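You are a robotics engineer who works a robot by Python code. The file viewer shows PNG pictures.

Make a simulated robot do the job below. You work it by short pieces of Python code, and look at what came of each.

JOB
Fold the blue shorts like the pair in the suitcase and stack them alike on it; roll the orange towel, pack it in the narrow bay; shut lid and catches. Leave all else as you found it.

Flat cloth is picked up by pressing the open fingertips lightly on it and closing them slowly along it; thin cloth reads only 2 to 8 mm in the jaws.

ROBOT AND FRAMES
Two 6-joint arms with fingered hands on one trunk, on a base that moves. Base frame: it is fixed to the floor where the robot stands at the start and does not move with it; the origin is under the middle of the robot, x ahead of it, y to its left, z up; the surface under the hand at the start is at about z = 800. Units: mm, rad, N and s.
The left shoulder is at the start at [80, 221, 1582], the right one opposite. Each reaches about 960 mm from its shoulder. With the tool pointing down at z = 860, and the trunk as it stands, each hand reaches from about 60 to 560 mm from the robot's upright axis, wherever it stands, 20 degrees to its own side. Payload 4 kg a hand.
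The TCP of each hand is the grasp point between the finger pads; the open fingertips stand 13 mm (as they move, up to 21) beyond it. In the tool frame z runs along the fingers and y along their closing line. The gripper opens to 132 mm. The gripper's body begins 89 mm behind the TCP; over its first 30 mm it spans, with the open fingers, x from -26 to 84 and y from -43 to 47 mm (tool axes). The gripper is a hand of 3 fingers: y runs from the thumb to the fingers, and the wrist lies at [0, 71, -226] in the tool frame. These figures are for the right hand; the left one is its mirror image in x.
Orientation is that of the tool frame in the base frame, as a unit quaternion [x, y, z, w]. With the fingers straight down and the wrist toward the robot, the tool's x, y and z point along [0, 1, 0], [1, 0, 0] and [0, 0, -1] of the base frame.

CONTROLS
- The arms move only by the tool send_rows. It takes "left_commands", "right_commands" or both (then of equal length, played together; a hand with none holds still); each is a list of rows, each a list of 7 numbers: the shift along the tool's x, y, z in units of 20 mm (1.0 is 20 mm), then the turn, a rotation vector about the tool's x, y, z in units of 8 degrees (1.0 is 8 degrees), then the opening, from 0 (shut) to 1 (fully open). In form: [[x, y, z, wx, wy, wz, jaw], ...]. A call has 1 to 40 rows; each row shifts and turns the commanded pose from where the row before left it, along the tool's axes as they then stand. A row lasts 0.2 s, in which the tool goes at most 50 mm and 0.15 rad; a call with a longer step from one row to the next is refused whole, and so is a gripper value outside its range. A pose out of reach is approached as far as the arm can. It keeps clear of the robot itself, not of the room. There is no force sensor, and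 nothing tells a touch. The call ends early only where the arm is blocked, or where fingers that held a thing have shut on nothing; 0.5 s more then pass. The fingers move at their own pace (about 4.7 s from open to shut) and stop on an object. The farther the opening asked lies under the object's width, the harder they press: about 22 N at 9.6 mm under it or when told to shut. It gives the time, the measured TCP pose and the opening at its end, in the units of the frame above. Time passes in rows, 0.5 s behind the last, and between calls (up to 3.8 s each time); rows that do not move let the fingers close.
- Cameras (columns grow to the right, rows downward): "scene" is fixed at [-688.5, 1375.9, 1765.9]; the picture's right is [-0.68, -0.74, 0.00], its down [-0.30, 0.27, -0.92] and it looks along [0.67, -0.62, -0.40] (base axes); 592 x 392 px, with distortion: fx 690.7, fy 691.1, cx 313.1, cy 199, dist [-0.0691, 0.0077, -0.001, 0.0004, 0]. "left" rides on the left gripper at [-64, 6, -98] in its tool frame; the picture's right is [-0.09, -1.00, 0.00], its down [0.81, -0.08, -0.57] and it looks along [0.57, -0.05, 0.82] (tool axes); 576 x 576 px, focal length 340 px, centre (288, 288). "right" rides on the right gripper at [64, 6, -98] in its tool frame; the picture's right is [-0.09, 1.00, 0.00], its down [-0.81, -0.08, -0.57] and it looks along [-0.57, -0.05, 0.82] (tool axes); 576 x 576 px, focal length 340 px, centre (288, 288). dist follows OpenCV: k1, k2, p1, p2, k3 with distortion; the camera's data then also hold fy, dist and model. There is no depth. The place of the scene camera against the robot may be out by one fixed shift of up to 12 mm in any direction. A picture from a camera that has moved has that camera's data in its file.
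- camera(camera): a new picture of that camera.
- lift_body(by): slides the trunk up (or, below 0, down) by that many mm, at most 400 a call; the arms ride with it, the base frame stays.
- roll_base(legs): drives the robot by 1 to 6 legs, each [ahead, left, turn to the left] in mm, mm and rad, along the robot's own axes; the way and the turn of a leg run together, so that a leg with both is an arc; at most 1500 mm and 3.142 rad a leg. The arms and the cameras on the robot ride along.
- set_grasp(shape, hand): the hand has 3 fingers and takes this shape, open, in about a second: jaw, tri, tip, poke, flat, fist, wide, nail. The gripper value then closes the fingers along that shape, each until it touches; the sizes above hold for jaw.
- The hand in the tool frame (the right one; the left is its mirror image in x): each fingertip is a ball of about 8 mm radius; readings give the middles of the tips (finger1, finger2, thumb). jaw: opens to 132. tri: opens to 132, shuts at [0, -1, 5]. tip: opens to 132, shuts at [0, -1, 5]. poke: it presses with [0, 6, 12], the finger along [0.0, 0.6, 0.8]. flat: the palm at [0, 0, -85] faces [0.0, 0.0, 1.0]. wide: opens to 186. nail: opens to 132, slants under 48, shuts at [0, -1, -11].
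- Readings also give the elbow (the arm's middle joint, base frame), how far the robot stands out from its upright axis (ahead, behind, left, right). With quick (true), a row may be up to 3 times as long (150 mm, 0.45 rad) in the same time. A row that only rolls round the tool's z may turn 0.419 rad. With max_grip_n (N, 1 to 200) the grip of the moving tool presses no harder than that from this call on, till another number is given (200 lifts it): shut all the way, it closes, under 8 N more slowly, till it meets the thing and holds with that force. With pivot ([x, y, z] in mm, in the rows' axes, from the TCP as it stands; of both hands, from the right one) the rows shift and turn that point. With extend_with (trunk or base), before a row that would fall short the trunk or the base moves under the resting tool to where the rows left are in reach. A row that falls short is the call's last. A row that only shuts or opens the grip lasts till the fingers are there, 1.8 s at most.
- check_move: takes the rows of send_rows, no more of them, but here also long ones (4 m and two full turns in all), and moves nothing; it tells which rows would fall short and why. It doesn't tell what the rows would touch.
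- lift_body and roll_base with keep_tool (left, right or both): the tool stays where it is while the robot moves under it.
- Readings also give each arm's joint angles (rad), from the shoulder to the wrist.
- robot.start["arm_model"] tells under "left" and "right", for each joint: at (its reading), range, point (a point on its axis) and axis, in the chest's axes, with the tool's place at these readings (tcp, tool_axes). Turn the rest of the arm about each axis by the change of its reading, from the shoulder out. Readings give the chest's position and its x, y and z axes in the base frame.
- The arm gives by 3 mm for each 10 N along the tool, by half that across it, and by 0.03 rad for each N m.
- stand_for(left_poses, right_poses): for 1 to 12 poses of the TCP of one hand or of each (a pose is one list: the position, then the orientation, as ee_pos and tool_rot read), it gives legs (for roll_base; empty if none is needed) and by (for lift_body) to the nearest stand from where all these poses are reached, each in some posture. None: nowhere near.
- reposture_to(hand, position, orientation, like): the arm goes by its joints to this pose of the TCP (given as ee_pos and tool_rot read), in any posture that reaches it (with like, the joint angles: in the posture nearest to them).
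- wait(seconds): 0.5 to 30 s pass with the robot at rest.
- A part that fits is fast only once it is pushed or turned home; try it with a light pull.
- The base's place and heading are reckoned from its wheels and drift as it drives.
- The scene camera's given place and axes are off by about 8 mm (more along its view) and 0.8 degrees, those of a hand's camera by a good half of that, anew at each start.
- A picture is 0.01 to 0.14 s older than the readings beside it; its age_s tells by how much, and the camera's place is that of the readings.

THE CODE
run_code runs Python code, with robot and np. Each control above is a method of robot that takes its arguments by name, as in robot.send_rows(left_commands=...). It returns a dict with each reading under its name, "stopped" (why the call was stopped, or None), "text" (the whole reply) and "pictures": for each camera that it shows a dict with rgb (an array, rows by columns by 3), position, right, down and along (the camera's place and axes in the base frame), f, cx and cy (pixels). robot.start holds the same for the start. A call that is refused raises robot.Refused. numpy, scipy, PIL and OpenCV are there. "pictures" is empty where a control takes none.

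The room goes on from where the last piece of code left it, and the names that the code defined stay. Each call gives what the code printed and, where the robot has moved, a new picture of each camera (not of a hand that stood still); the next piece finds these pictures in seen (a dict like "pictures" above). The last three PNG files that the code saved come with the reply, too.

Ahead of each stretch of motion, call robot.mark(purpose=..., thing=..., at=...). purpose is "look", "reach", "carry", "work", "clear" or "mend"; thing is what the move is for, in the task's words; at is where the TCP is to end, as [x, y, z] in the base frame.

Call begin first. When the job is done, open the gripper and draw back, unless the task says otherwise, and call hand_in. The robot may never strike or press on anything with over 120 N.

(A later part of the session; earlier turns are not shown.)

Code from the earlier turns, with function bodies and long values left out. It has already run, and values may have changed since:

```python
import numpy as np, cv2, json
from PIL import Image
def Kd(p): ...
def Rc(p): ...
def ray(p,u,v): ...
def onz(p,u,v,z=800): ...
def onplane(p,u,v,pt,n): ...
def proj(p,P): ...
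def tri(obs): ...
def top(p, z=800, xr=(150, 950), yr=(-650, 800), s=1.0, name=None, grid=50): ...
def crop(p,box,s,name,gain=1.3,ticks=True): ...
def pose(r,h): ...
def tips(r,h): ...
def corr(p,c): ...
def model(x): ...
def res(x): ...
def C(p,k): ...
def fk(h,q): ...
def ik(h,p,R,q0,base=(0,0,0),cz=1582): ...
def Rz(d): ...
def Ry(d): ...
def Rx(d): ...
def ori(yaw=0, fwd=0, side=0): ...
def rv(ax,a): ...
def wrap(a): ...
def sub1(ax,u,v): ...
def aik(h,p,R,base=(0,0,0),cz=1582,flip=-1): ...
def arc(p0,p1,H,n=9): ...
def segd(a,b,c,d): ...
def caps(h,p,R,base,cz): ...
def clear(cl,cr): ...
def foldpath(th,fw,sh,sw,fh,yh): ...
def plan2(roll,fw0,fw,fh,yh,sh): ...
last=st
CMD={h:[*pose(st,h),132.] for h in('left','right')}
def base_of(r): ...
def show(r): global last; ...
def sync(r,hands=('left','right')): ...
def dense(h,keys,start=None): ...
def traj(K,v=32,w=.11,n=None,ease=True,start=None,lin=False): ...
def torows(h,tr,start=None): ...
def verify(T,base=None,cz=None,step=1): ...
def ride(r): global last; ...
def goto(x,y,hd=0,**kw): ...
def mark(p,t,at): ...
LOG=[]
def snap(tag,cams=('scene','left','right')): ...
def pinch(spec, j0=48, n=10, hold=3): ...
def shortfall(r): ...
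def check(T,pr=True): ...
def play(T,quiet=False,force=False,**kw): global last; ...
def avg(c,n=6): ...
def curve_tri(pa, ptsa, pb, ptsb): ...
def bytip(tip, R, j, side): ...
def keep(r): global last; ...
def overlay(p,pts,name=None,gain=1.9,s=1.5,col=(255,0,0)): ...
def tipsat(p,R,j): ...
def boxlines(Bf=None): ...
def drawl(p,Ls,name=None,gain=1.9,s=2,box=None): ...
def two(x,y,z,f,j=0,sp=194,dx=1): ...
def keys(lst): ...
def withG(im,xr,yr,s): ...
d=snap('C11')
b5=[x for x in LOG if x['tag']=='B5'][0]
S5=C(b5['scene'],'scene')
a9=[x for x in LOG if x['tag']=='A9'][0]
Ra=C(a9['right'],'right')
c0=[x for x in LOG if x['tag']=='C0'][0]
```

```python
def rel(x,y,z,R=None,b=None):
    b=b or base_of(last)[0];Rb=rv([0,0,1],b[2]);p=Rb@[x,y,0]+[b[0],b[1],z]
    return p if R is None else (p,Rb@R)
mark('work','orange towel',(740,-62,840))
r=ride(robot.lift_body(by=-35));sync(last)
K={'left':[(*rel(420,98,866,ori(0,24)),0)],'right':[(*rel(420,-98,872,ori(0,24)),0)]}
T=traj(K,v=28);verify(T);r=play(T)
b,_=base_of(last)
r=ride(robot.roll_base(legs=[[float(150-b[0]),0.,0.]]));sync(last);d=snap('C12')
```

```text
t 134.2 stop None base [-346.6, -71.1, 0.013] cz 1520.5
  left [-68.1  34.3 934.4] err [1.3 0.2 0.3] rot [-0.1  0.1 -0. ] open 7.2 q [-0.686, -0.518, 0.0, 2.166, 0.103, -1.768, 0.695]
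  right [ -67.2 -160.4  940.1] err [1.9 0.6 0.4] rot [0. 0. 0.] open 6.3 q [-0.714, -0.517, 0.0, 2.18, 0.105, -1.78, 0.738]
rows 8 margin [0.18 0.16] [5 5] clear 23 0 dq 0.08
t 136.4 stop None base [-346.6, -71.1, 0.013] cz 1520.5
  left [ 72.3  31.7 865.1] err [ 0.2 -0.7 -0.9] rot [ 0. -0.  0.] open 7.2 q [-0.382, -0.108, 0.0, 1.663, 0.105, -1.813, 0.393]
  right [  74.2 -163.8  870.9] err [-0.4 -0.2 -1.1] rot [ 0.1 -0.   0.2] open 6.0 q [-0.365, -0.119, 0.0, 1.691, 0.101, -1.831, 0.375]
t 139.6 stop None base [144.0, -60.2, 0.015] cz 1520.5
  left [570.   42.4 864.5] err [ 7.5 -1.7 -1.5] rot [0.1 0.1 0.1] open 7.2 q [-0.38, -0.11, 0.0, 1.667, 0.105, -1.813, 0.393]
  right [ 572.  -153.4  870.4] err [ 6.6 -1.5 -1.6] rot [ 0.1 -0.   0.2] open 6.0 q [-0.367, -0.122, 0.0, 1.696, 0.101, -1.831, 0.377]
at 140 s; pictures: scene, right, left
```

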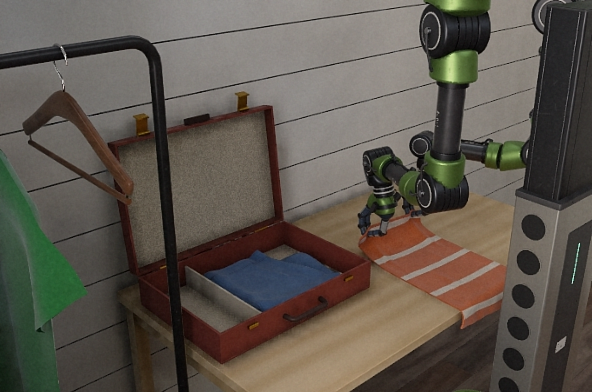

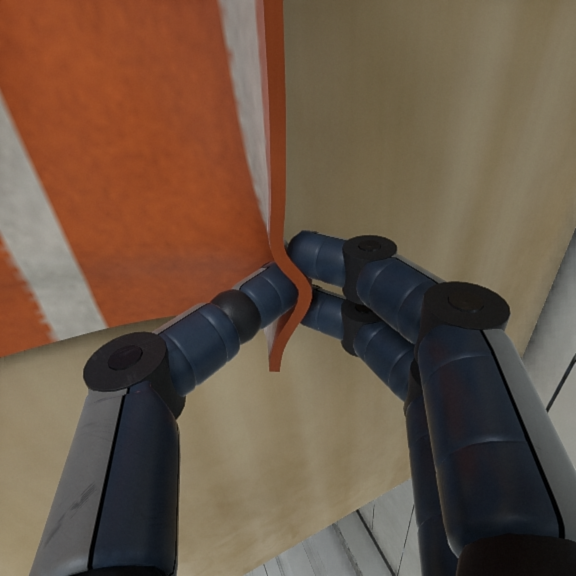

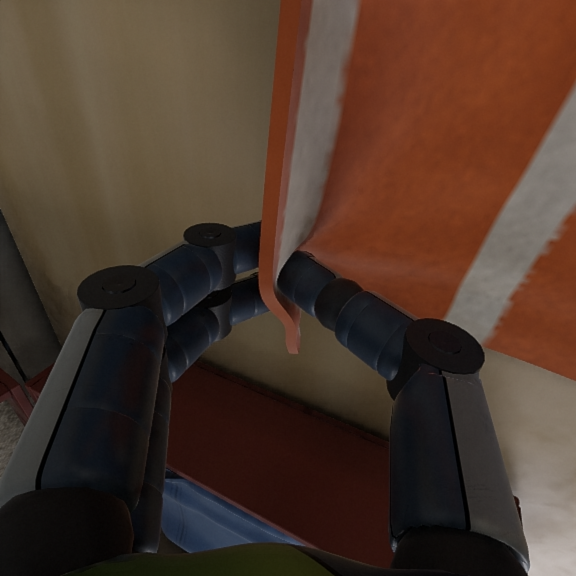

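```python
K={'left':[(*rel(500,98,858,ori(0,24)),0),(*rel(578,98,842,ori(0,28)),0)],'right':[(*rel(503,-98,863,ori(0,24)),0),(*rel(583,-98,847,ori(0,28)),0)]}
T=traj(K,v=18);verify(T);r=play(T);d=snap('C13')
top(C(d['scene'],'scene'),804,xr=(140,820),yr=(-280,180),s=1.6,name='a.png')
```

```text
rows 11 margin [0.19 0.17] [0 0] clear 24 4 dq 0.07
t 145.6 stop None base [143.2, -59.2, 0.017] cz 1520.5
  left [718.8  45.9 842.5] err [-1.7 -0.6  0.5] rot [-0.   0.1  0.1] open 7.2 q [-0.272, 0.264, 0.0, 1.147, 0.056, -1.611, 0.269]
  right [ 726.7 -149.2  847.3] err [-1.7  0.2  0.3] rot [ 0.1 -0.2  0.1] open 6.0 q [-0.262, 0.269, 0.0, 1.154, 0.054, -1.62, 0.26]
at 146 s; pictures: scene, right, left, a.png
```

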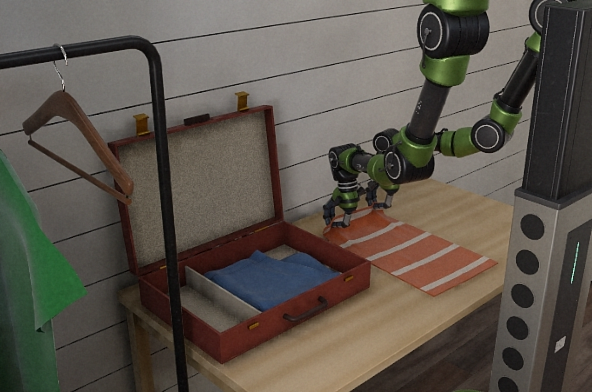

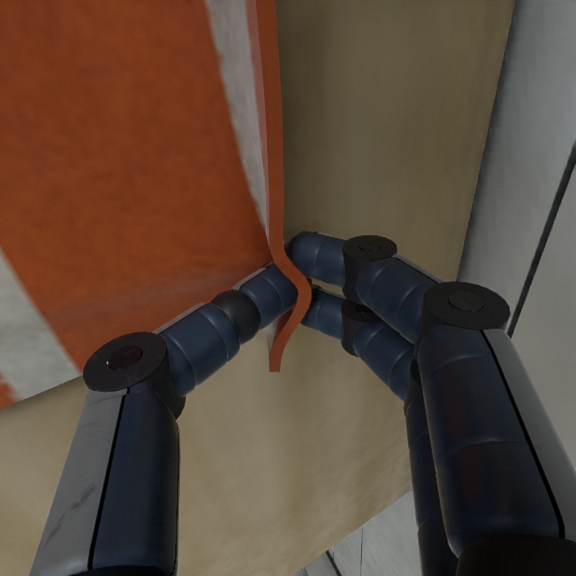

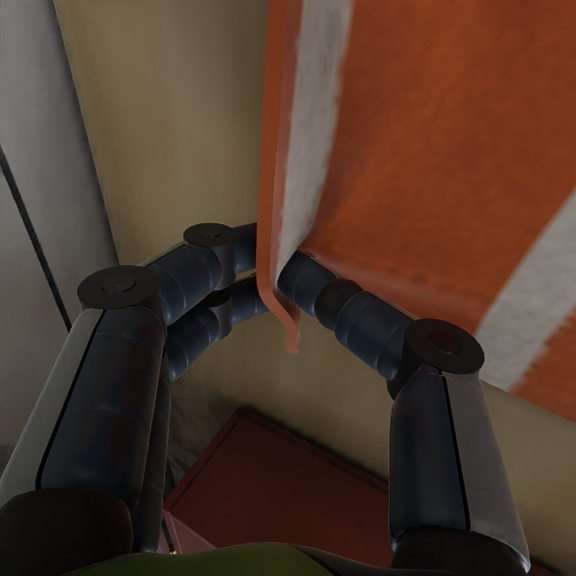

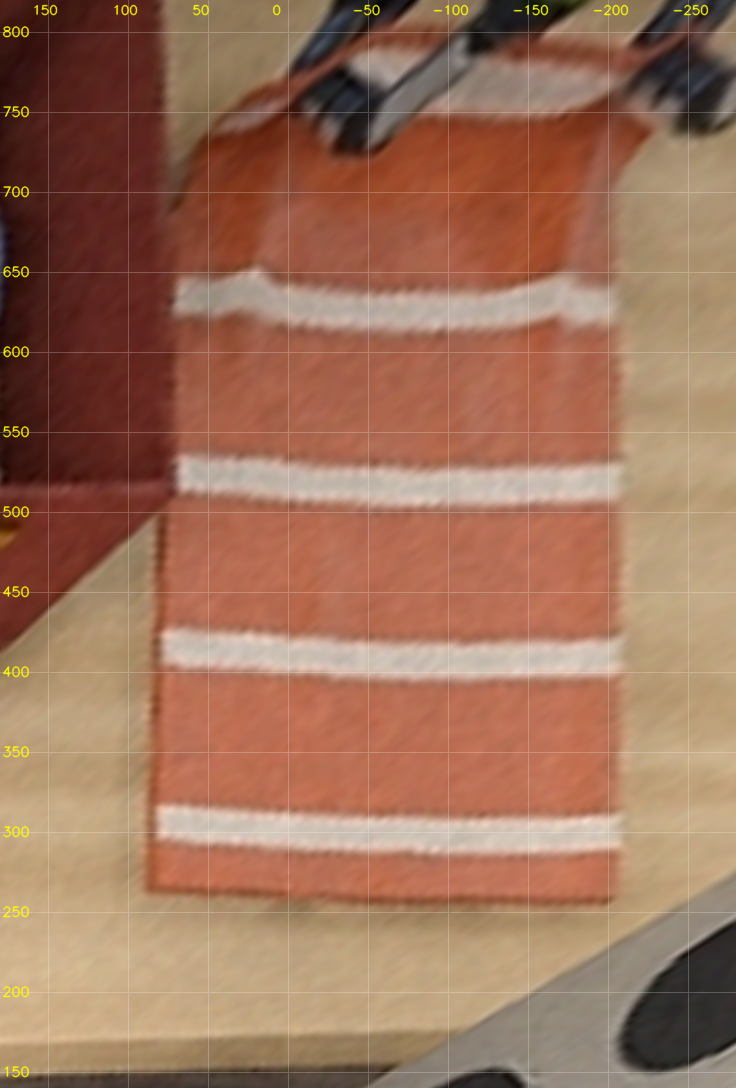

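```python
def W2(x,z,f,j=0,dx=-5,dz=0,yl=47,yr=-148): return {'left':((x,yl,z),ori(0,f),j),'right':((x+dx,yr,z+dz),ori(0,f),j)}
K=keys([W2(705,860,34,dx=2,dz=6),W2(672,862,48,dx=-6,dz=5),W2(645,848,58,dx=-11,dz=3),W2(633,836,62,dx=-14,dz=1)])
T=traj(K,v=12,w=.07);verify(T)
mark('work','orange towel',(633,47,836))
r=play(T);d=snap('D0')
crop(d['scene'],(300,160,520,310),7,'a.png',gain=1.5)
```

```text
rows 13 margin [0.4  0.39] [1 1] clear 23 4 dq 0.09
t 149.7 stop None base [143.2, -59.2, 0.017] cz 1520.5
  left [632.7  46.7 836.7] err [-0.3 -0.3  0.7] rot [ 0.  -0.1 -0.2] open 6.9 q [-0.459, -0.22, 0.0, 1.478, -0.204, -0.916, 0.534]
  right [ 617.7 -148.1  838. ] err [-1.3 -0.1  1. ] rot [ 0.1 -0.  -0. ] open 6.0 q [-0.517, -0.253, 0.0, 1.511, -0.237, -0.935, 0.644]
at 150 s; pictures: scene, right, left, a.png
```

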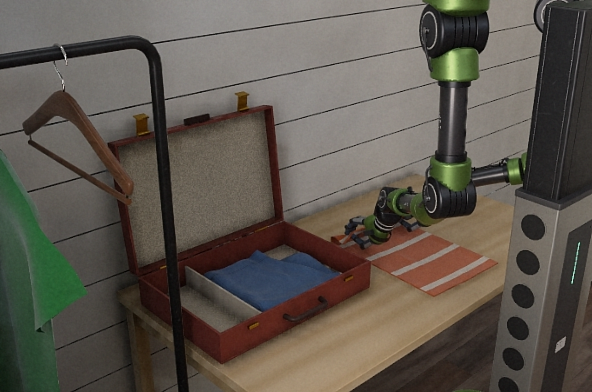

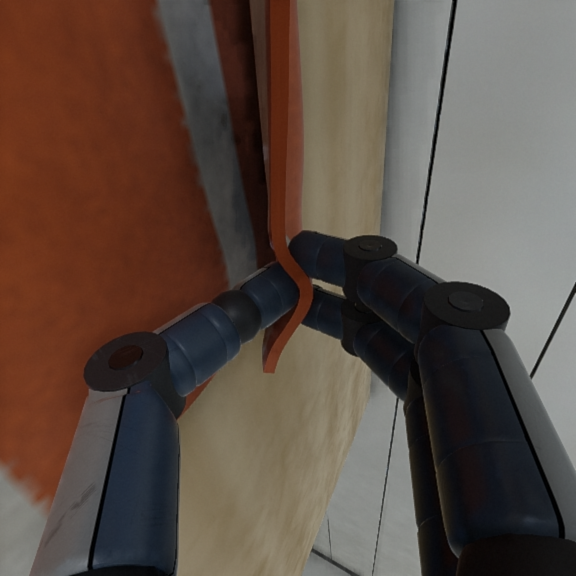

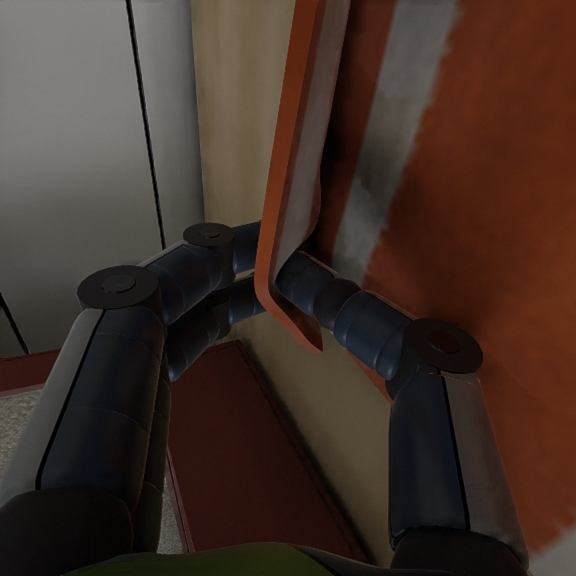

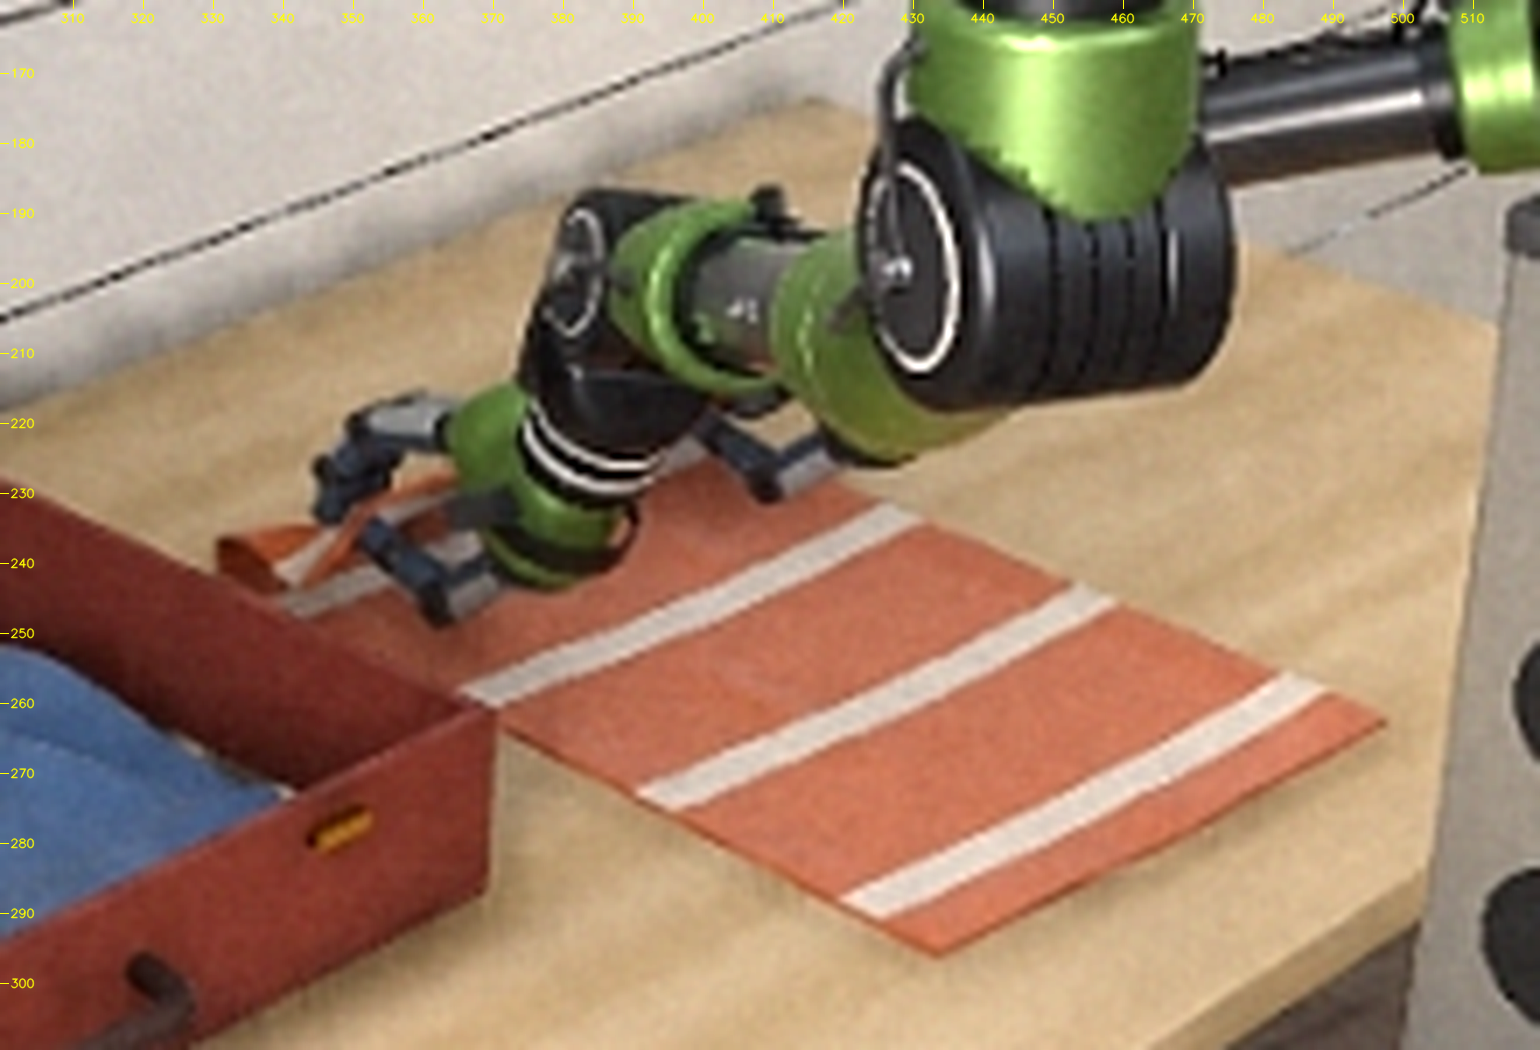

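```python
K=keys([W2(634,842,61,j=20,dx=-14,dz=1),W2(612,846,58,j=24,dx=-12,dz=1),W2(596,858,52,j=30,dx=-10),W2(625,878,30,j=42,dx=-7),W2(660,866,14,j=48,dx=-5)])
T={h:traj({h:K[h][:1]},n=4,ease=False)[h] for h in K}
T2=traj({h:K[h][1:] for h in K},v=14,w=.11,start={h:K[h][0] for h in K});T={h:T[h]+T2[h] for h in K};verify(T)
mark('reach','orange towel',(660,47,866))
r=play(T);d=snap('D1')
crop(d['scene'],(300,160,520,310),7,'a.png',gain=1.5)
```

```text
rows 15 margin [0.07 0.07] [14 14] clear 23 14 dq 0.16
t 153.4 stop None base [143.2, -59.2, 0.017] cz 1520.5
  left [658.6  47.2 866.4] err [-1.4  0.2  0.4] rot [ 0.  -0.1 -0.2] open 46.5 q [-0.269, 0.232, 0.0, 1.271, 0.115, -1.939, 0.267]
  right [ 653.7 -148.5  866.9] err [-1.3 -0.5  0.9] rot [ 0.1 -0.2  0.1] open 46.2 q [-0.274, 0.209, 0.0, 1.306, 0.134, -1.943, 0.309]
at 153 s; pictures: scene, right, left, a.png
```

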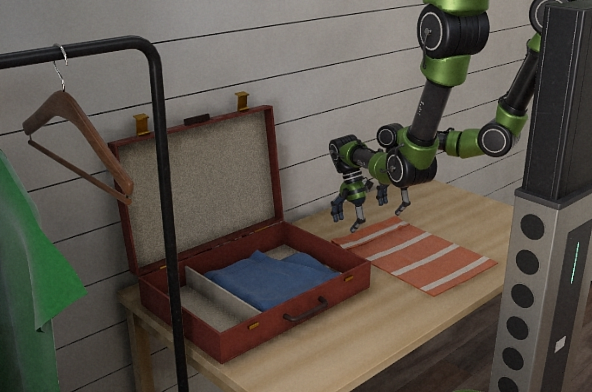

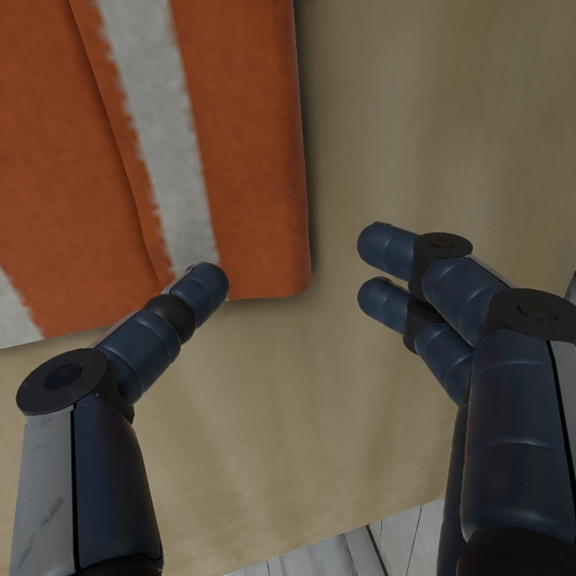

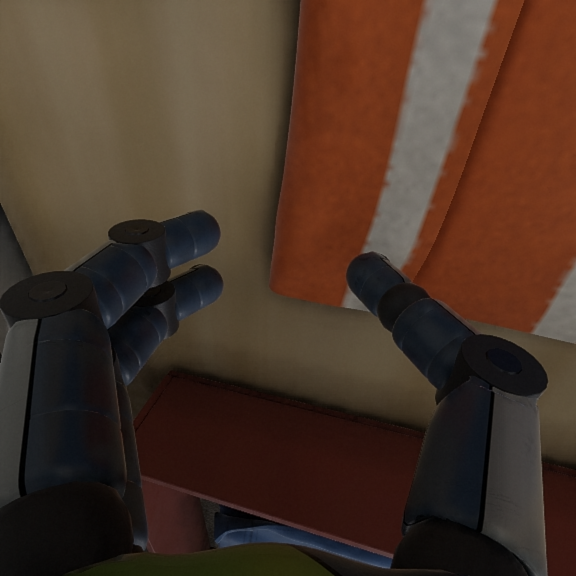

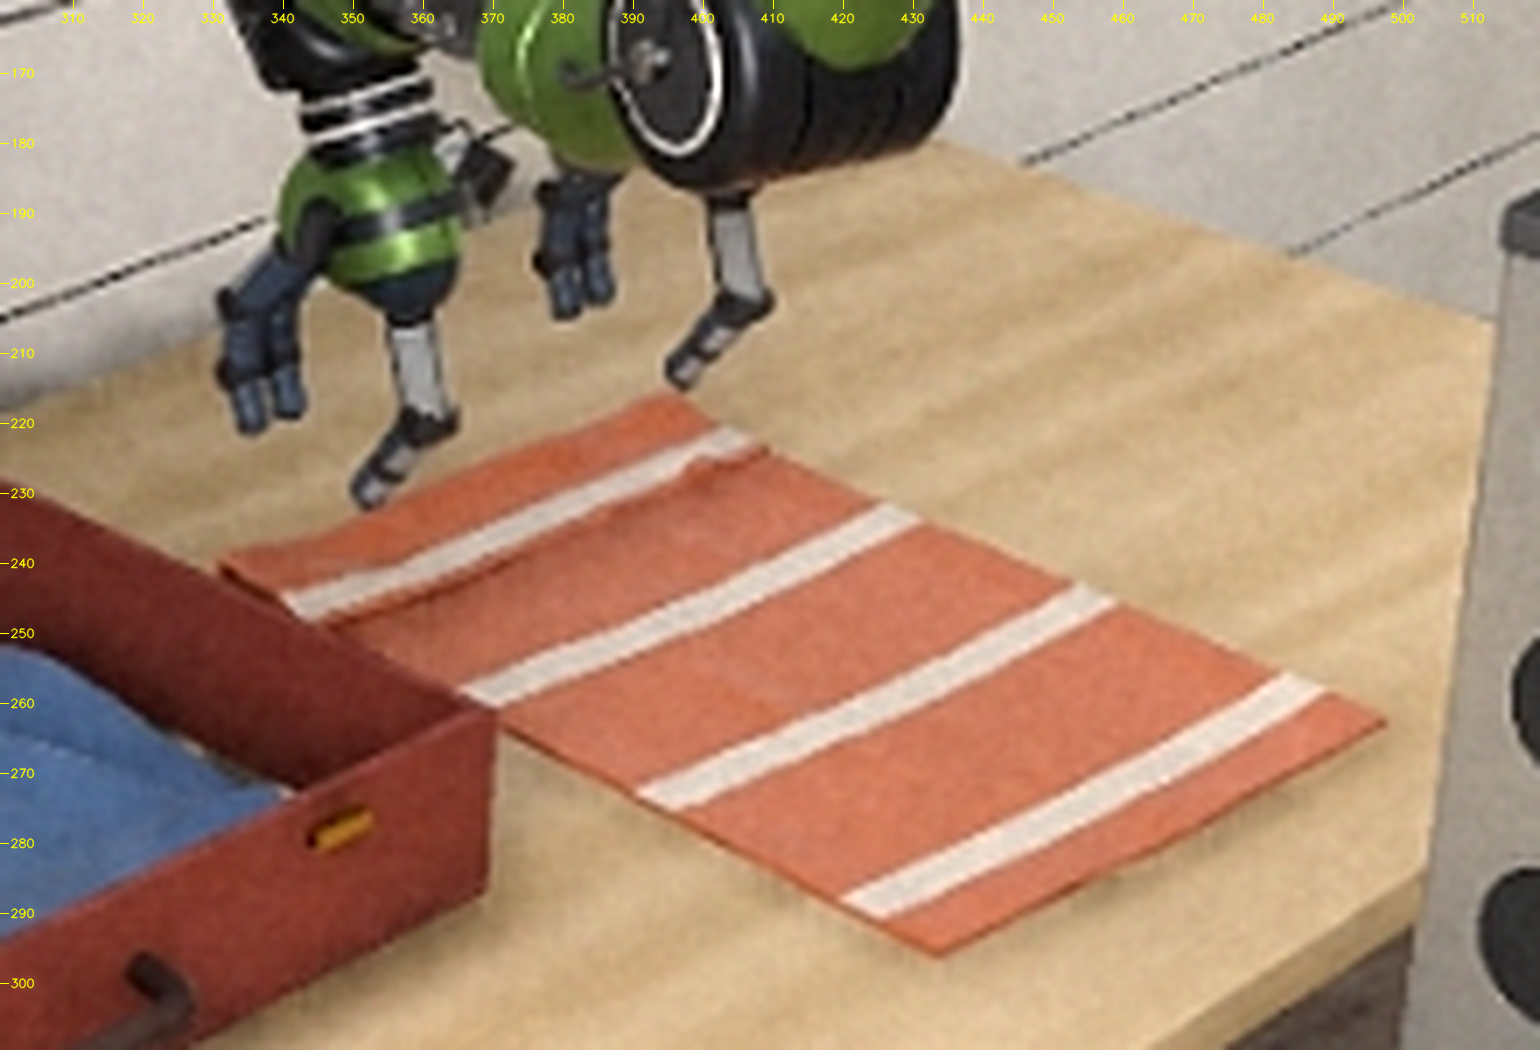

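```python
def both(d,z,xr,yr,s=3,name='a.png',grid=20):
    a=top(C(d['left'],'left'),z,xr=xr,yr=yr,s=s,grid=grid);b=top(C(d['right'],'right'),z,xr=xr,yr=yr,s=s,grid=grid)
    ym=(pose(d['r'],'left')[0][1]+pose(d['r'],'right')[0][1])/2;c=int((yr[1]-ym)*s)
    im=np.hstack([np.clip(a[:,:c]*1.35,0,255).astype(np.uint8),b[:,c:]]);Image.fromarray(im).save(name)
both(d,810,(500,740),(-240,140),s=4)
```

```text
at 153 s; pictures: a.png
```

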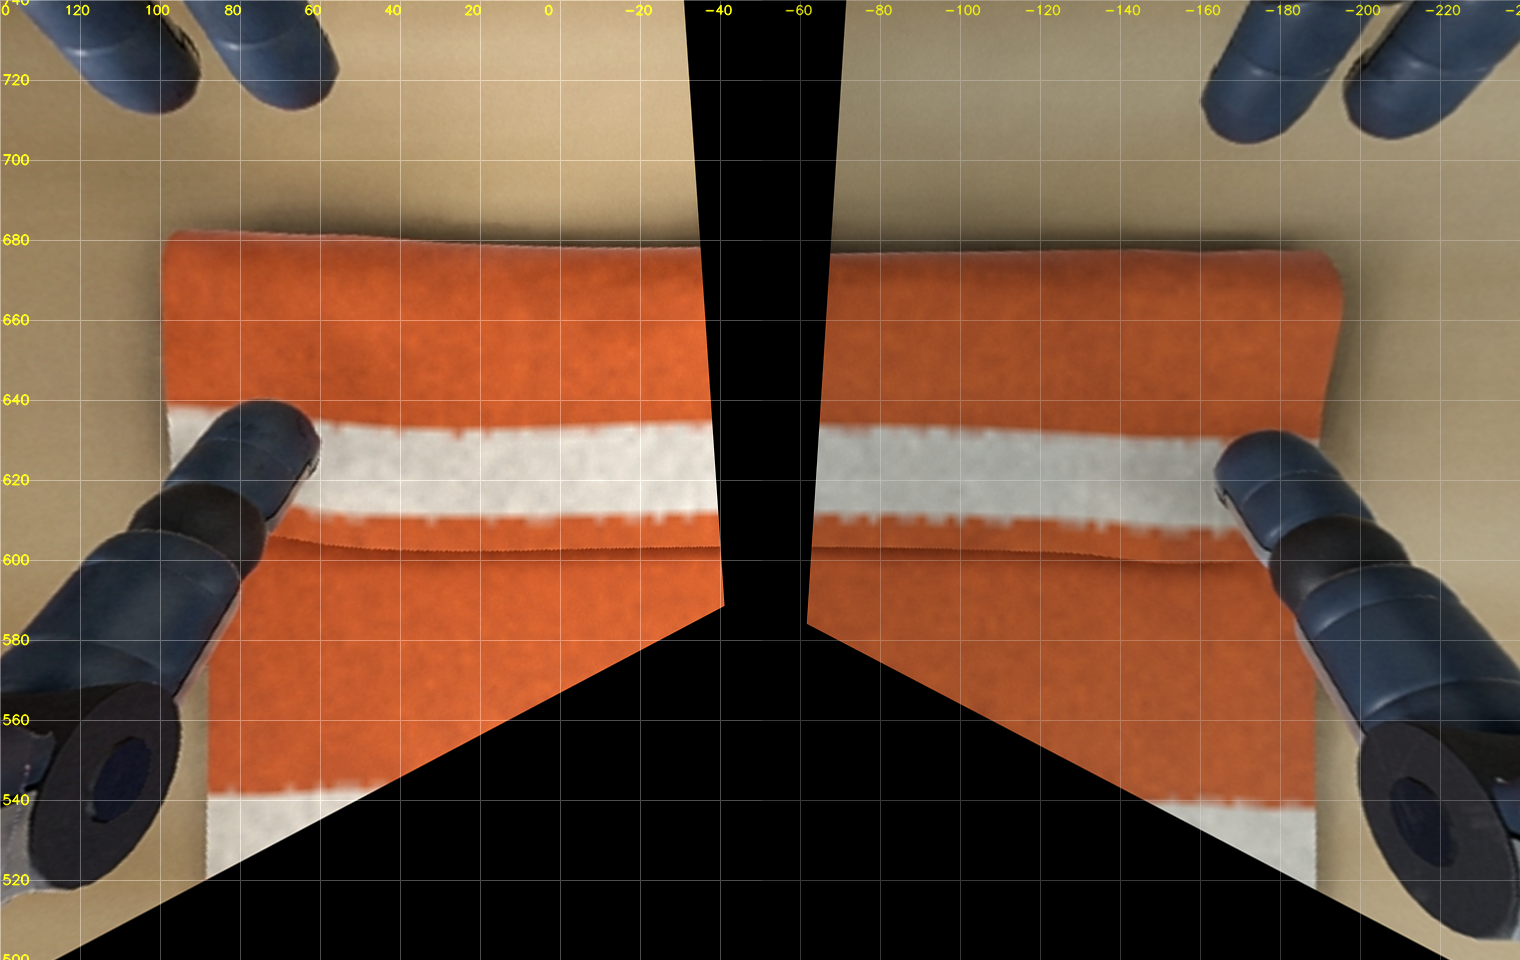

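```python
for bx in(143,175):
  for cz in(1480,1500,1520,1540):
    print(bx,cz,[[float(np.round(aik(h,(674,y,816),ori(0,f),(bx,-59,0.017),cz)[1],2)) for f in(0,-3,-6,-9)] for h,y in(('left',47),('right',-148))])
crop(avg('scene'),(325,230,365,260),30,'a.png',gain=1.5)
c12=[x for x in LOG if x['tag']=='C12'][0];crop(c12['scene'],(430,280,510,340),14,'b.png',gain=1.5)
```

```text
143 1480 [[0.04, 0.05, 0.02, -0.1], [0.03, 0.03, 0.05, -0.07]]
143 1500 [[0.12, 0.01, -0.11, -0.23], [0.12, 0.04, -0.07, -0.19]]
143 1520 [[-0.01, -0.12, -0.24, -0.36], [0.02, -0.09, -0.2, -0.32]]
143 1540 [[-0.14, -0.26, -0.37, -0.49], [-0.11, -0.22, -0.34, -0.45]]
175 1480 [[-0.04, -0.05, -0.05, -0.04], [-0.04, -0.06, -0.06, -0.05]]
175 1500 [[0.04, 0.03, 0.05, 0.01], [0.03, 0.03, 0.03, 0.04]]
175 1520 [[0.13, 0.11, -0.0, -0.12], [0.12, 0.13, 0.03, -0.09]]
175 1540 [[0.08, -0.03, -0.14, -0.26], [0.11, 0.0, -0.11, -0.22]]
at 153 s; pictures: a.png, b.png
```

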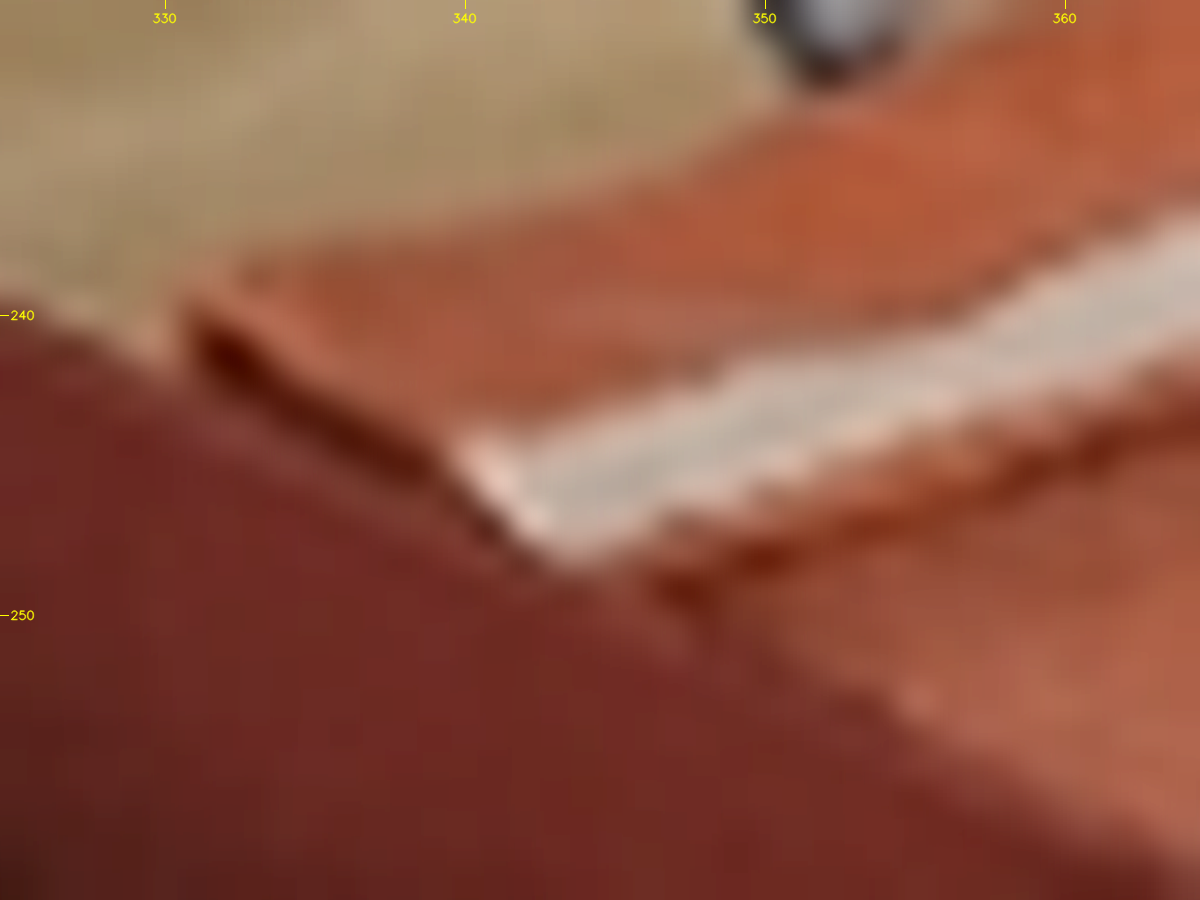

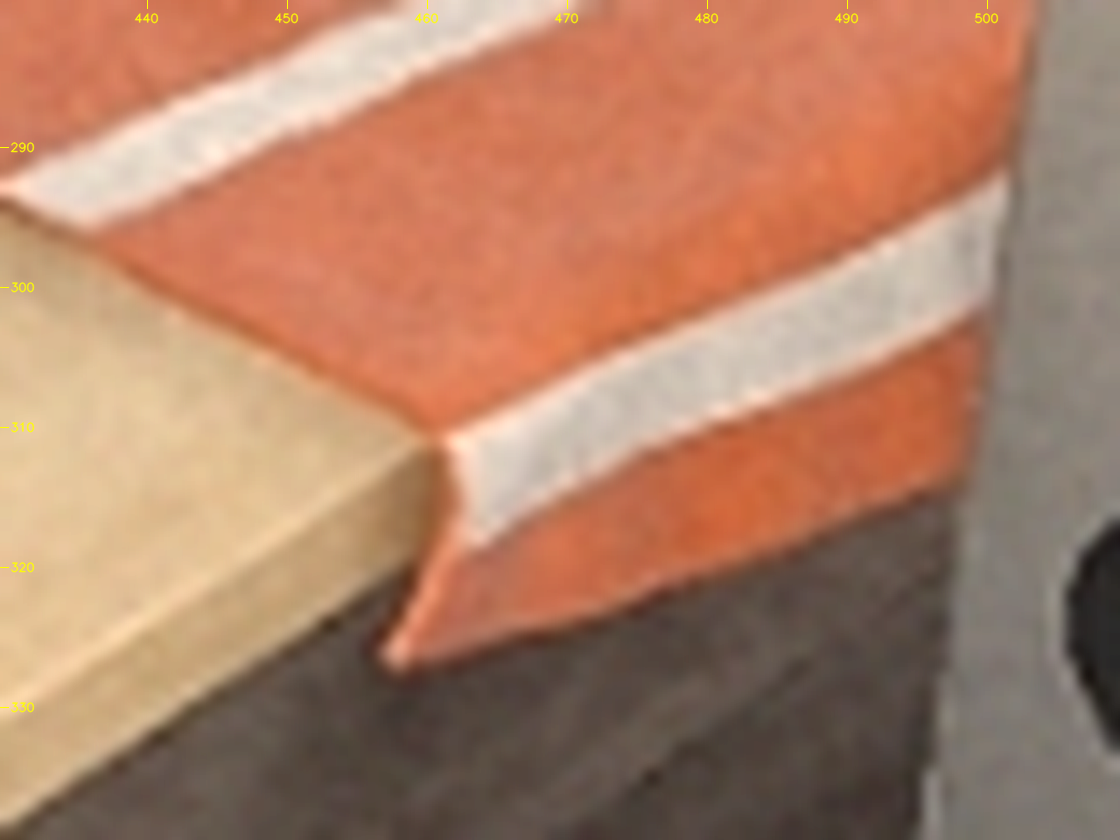

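```python
import inspect
d=snap('E0')
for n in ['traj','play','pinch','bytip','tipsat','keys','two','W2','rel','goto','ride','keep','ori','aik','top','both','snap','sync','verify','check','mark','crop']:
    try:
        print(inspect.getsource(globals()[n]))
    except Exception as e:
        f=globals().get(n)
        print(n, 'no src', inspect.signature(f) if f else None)
```

```text
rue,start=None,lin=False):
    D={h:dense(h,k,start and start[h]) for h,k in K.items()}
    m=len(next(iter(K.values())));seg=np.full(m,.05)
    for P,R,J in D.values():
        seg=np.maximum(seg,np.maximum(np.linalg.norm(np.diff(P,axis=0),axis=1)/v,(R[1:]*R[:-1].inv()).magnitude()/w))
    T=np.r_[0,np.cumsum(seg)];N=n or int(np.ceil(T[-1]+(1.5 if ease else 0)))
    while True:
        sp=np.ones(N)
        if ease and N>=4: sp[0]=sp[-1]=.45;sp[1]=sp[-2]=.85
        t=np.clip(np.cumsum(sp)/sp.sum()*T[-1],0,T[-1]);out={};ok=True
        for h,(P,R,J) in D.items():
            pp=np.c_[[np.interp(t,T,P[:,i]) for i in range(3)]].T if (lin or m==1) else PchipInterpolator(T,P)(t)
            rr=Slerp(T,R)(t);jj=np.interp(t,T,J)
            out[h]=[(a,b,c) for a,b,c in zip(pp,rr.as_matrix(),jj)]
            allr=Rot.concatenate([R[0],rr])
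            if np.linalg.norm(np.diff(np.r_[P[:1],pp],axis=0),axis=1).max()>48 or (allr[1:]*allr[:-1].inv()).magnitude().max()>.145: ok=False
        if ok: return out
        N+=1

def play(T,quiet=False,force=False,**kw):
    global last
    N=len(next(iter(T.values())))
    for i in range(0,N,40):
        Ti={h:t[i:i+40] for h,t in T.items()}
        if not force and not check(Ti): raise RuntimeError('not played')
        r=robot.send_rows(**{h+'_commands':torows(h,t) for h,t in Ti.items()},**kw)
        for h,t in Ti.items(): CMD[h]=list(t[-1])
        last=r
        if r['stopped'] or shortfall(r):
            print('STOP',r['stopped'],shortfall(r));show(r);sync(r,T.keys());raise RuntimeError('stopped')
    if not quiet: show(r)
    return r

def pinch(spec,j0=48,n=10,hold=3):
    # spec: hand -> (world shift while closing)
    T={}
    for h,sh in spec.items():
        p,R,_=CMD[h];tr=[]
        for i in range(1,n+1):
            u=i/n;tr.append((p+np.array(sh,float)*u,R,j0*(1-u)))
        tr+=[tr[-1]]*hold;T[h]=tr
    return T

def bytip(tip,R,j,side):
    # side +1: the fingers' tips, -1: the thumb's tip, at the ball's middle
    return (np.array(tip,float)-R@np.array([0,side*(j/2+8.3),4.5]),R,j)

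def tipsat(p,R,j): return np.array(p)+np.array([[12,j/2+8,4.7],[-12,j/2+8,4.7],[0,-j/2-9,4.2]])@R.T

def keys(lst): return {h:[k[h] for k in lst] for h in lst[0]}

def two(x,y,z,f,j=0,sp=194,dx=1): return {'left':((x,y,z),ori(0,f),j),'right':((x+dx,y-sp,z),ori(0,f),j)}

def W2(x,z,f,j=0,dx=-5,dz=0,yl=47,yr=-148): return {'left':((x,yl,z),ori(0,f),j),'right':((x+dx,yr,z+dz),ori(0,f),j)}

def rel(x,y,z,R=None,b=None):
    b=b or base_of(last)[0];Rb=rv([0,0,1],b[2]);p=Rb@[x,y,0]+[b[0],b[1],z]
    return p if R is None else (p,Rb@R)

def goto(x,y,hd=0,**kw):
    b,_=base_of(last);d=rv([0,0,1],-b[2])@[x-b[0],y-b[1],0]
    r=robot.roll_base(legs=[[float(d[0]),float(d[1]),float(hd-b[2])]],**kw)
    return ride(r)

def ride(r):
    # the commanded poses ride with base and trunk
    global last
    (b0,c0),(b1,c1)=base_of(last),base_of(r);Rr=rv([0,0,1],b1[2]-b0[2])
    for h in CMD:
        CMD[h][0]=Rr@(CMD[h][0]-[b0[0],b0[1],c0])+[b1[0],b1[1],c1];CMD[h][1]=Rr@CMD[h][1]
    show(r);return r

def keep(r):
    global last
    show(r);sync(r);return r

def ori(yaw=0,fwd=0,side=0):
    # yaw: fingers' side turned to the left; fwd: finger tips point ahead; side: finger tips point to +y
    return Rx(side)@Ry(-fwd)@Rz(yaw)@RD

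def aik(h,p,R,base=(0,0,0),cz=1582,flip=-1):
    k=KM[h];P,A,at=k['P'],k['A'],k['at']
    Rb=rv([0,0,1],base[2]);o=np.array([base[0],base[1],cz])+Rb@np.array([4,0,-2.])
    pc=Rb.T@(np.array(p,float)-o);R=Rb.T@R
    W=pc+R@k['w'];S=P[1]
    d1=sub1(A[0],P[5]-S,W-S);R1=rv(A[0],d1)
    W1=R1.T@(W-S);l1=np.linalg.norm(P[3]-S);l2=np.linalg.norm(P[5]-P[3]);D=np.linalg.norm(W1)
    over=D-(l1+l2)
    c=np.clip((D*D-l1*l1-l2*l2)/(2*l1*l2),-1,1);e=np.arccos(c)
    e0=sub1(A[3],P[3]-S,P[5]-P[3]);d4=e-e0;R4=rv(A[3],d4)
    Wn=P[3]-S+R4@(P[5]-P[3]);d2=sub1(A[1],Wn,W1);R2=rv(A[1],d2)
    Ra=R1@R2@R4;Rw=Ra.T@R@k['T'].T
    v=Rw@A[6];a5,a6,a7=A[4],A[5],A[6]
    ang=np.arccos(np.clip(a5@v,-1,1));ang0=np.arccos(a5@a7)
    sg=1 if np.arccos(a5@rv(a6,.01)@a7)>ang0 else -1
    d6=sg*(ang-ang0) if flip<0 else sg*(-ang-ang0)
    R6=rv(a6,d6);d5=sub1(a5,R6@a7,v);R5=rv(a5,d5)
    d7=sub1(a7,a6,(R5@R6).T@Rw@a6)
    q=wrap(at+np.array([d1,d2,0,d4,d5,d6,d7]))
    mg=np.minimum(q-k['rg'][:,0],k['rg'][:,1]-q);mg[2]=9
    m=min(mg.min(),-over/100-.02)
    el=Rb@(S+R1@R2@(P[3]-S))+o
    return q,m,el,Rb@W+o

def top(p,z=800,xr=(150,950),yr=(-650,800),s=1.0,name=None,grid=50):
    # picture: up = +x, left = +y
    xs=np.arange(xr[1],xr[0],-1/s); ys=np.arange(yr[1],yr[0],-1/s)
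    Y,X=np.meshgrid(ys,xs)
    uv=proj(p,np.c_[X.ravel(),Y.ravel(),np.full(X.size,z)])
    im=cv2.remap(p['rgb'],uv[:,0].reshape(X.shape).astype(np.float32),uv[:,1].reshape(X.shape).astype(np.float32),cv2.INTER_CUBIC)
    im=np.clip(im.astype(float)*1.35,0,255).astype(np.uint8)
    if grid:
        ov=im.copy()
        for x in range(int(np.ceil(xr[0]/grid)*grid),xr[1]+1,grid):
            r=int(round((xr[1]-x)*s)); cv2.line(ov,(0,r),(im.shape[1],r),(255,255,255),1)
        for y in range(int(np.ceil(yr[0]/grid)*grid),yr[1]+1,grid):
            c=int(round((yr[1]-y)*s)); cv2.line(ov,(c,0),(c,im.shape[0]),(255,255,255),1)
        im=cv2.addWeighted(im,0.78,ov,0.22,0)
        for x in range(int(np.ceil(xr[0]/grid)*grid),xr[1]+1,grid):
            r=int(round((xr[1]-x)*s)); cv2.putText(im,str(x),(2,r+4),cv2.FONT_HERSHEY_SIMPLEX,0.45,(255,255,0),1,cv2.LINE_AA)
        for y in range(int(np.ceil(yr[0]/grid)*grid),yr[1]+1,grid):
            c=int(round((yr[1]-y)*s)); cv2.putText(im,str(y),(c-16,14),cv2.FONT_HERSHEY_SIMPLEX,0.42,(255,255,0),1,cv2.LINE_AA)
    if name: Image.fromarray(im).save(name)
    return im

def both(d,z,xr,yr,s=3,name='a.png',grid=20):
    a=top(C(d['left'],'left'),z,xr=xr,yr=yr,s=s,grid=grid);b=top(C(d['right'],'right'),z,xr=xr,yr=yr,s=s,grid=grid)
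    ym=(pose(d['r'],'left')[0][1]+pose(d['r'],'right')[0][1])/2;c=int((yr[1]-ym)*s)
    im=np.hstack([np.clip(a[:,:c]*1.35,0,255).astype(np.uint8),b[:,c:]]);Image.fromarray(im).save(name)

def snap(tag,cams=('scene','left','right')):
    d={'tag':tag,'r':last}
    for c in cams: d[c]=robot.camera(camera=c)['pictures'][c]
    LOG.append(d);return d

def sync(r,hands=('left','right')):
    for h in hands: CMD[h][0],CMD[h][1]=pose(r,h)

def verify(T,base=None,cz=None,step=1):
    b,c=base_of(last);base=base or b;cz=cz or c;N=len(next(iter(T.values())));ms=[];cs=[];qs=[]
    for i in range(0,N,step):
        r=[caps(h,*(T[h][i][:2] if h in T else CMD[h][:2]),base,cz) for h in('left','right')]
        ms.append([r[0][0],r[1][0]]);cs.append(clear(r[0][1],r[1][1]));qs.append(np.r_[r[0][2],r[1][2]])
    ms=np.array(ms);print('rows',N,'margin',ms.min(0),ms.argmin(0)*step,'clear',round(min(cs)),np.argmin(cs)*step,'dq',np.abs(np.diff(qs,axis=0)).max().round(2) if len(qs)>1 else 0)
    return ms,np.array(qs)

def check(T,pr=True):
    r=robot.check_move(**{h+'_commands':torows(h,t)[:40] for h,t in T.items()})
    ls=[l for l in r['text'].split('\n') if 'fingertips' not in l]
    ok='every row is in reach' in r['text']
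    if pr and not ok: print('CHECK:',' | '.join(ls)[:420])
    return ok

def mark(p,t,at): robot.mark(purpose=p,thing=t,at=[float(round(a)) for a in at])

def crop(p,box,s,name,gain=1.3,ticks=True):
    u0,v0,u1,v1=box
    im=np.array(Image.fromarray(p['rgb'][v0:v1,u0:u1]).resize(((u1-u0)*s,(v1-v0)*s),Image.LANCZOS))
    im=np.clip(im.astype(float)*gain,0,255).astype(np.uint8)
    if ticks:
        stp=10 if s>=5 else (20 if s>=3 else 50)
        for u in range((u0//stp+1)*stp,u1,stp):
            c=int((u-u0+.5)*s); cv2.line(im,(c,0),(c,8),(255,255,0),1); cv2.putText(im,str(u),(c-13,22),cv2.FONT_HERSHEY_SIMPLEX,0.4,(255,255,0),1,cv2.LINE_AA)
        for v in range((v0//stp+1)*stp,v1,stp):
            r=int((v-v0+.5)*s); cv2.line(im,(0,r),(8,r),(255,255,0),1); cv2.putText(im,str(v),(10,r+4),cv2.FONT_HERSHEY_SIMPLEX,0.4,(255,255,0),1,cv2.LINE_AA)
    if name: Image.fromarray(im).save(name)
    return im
at 153 s; pictures: none, as the robot has not moved
```

```python
Image.fromarray(d['scene']['rgb']).resize((1184,784),Image.LANCZOS).save('s.png')
Image.fromarray(np.hstack([d['left']['rgb'],d['right']['rgb']])).save('h.png')
both(d,806,(540,740),(-230,130),s=3,name='a.png')
print(CMD, base_of(last))
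```

```text
{'left': [array([660.,  47., 866.]), array([[ 0.  ,  0.97,  0.24],
       [ 1.  ,  0.  ,  0.  ],
       [ 0.  ,  0.24, -0.97]]), np.float64(48.0)], 'right': [array([ 655., -148.,  866.]), array([[ 0.  ,  0.97,  0.24],
       [ 1.  ,  0.  ,  0.  ],
       [ 0.  ,  0.24, -0.97]]), np.float64(48.0)]} ((143.2, -59.2, 0.017), 1520.5)
at 153 s; pictures: s.png, h.png, a.png
```

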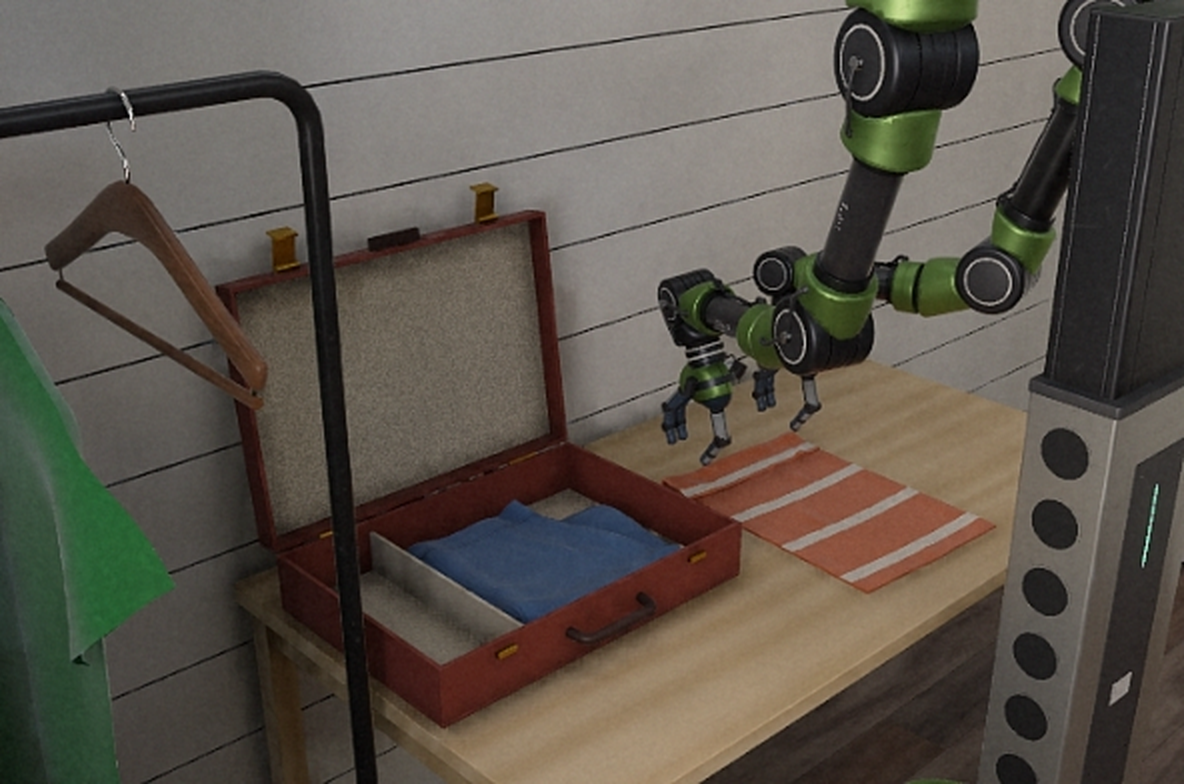

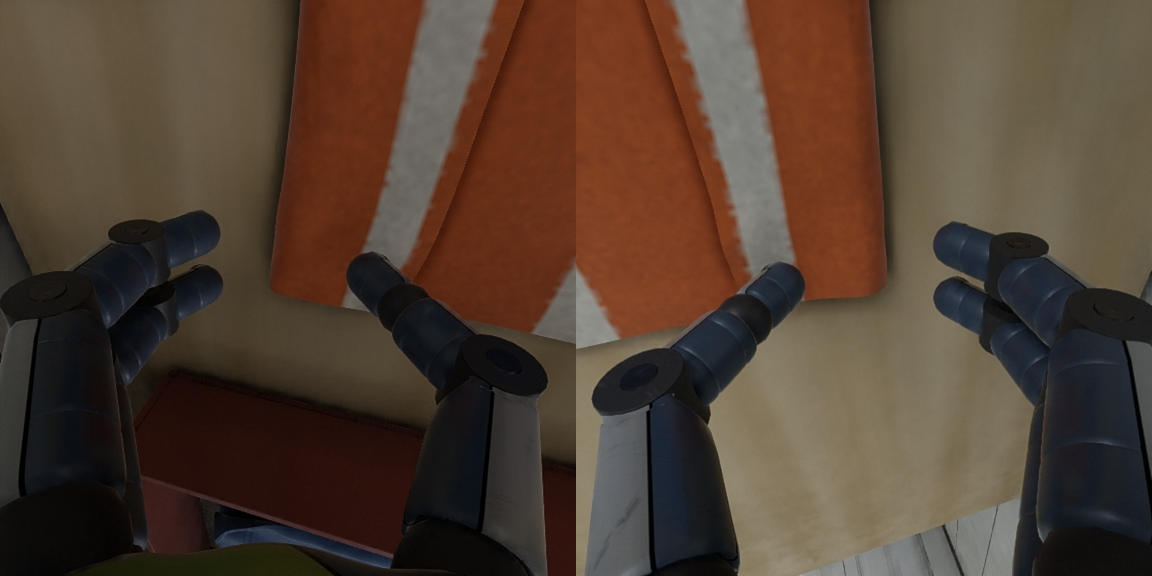

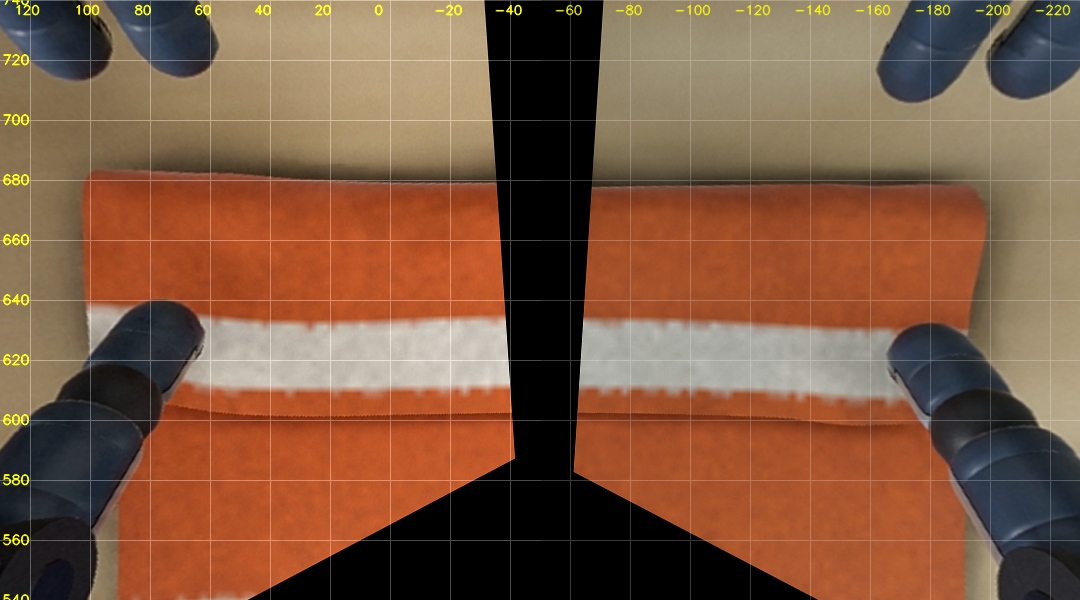

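```python
def TH(x,z,f,j,dx=-3,dz=0,yl=47,yr=-148,side=-1):
    R=ori(0,f)
    return {'left':bytip((x,yl,z),R,j,side),'right':bytip((x+dx,yr,z+dz),R,j,side)}
K=keys([TH(645,826,-2,35),TH(645,814.5,-3,35)])
T=traj(K,v=20)
for cz in (1520,1505,1490):
    verify(T,cz=cz)
print(check(T))
print(T['left'][-1][0])
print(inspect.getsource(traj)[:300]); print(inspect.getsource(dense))
```

```text
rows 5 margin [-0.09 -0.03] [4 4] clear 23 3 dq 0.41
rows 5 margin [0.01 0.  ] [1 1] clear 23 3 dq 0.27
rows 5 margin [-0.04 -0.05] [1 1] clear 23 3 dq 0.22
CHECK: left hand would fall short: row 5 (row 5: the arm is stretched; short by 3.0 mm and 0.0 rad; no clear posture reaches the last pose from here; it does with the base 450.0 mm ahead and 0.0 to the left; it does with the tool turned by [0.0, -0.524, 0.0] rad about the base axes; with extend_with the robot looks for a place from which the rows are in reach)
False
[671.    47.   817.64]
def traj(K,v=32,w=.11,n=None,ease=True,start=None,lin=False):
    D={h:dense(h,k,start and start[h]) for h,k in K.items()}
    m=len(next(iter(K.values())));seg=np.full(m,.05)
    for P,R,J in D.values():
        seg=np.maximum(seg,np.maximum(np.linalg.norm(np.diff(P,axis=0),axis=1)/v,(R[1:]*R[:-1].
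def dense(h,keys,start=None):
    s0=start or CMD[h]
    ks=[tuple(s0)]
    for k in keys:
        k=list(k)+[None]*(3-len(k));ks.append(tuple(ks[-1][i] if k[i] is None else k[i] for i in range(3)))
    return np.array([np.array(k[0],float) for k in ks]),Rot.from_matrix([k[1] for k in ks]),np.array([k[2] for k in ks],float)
at 153 s; pictures: scene
```

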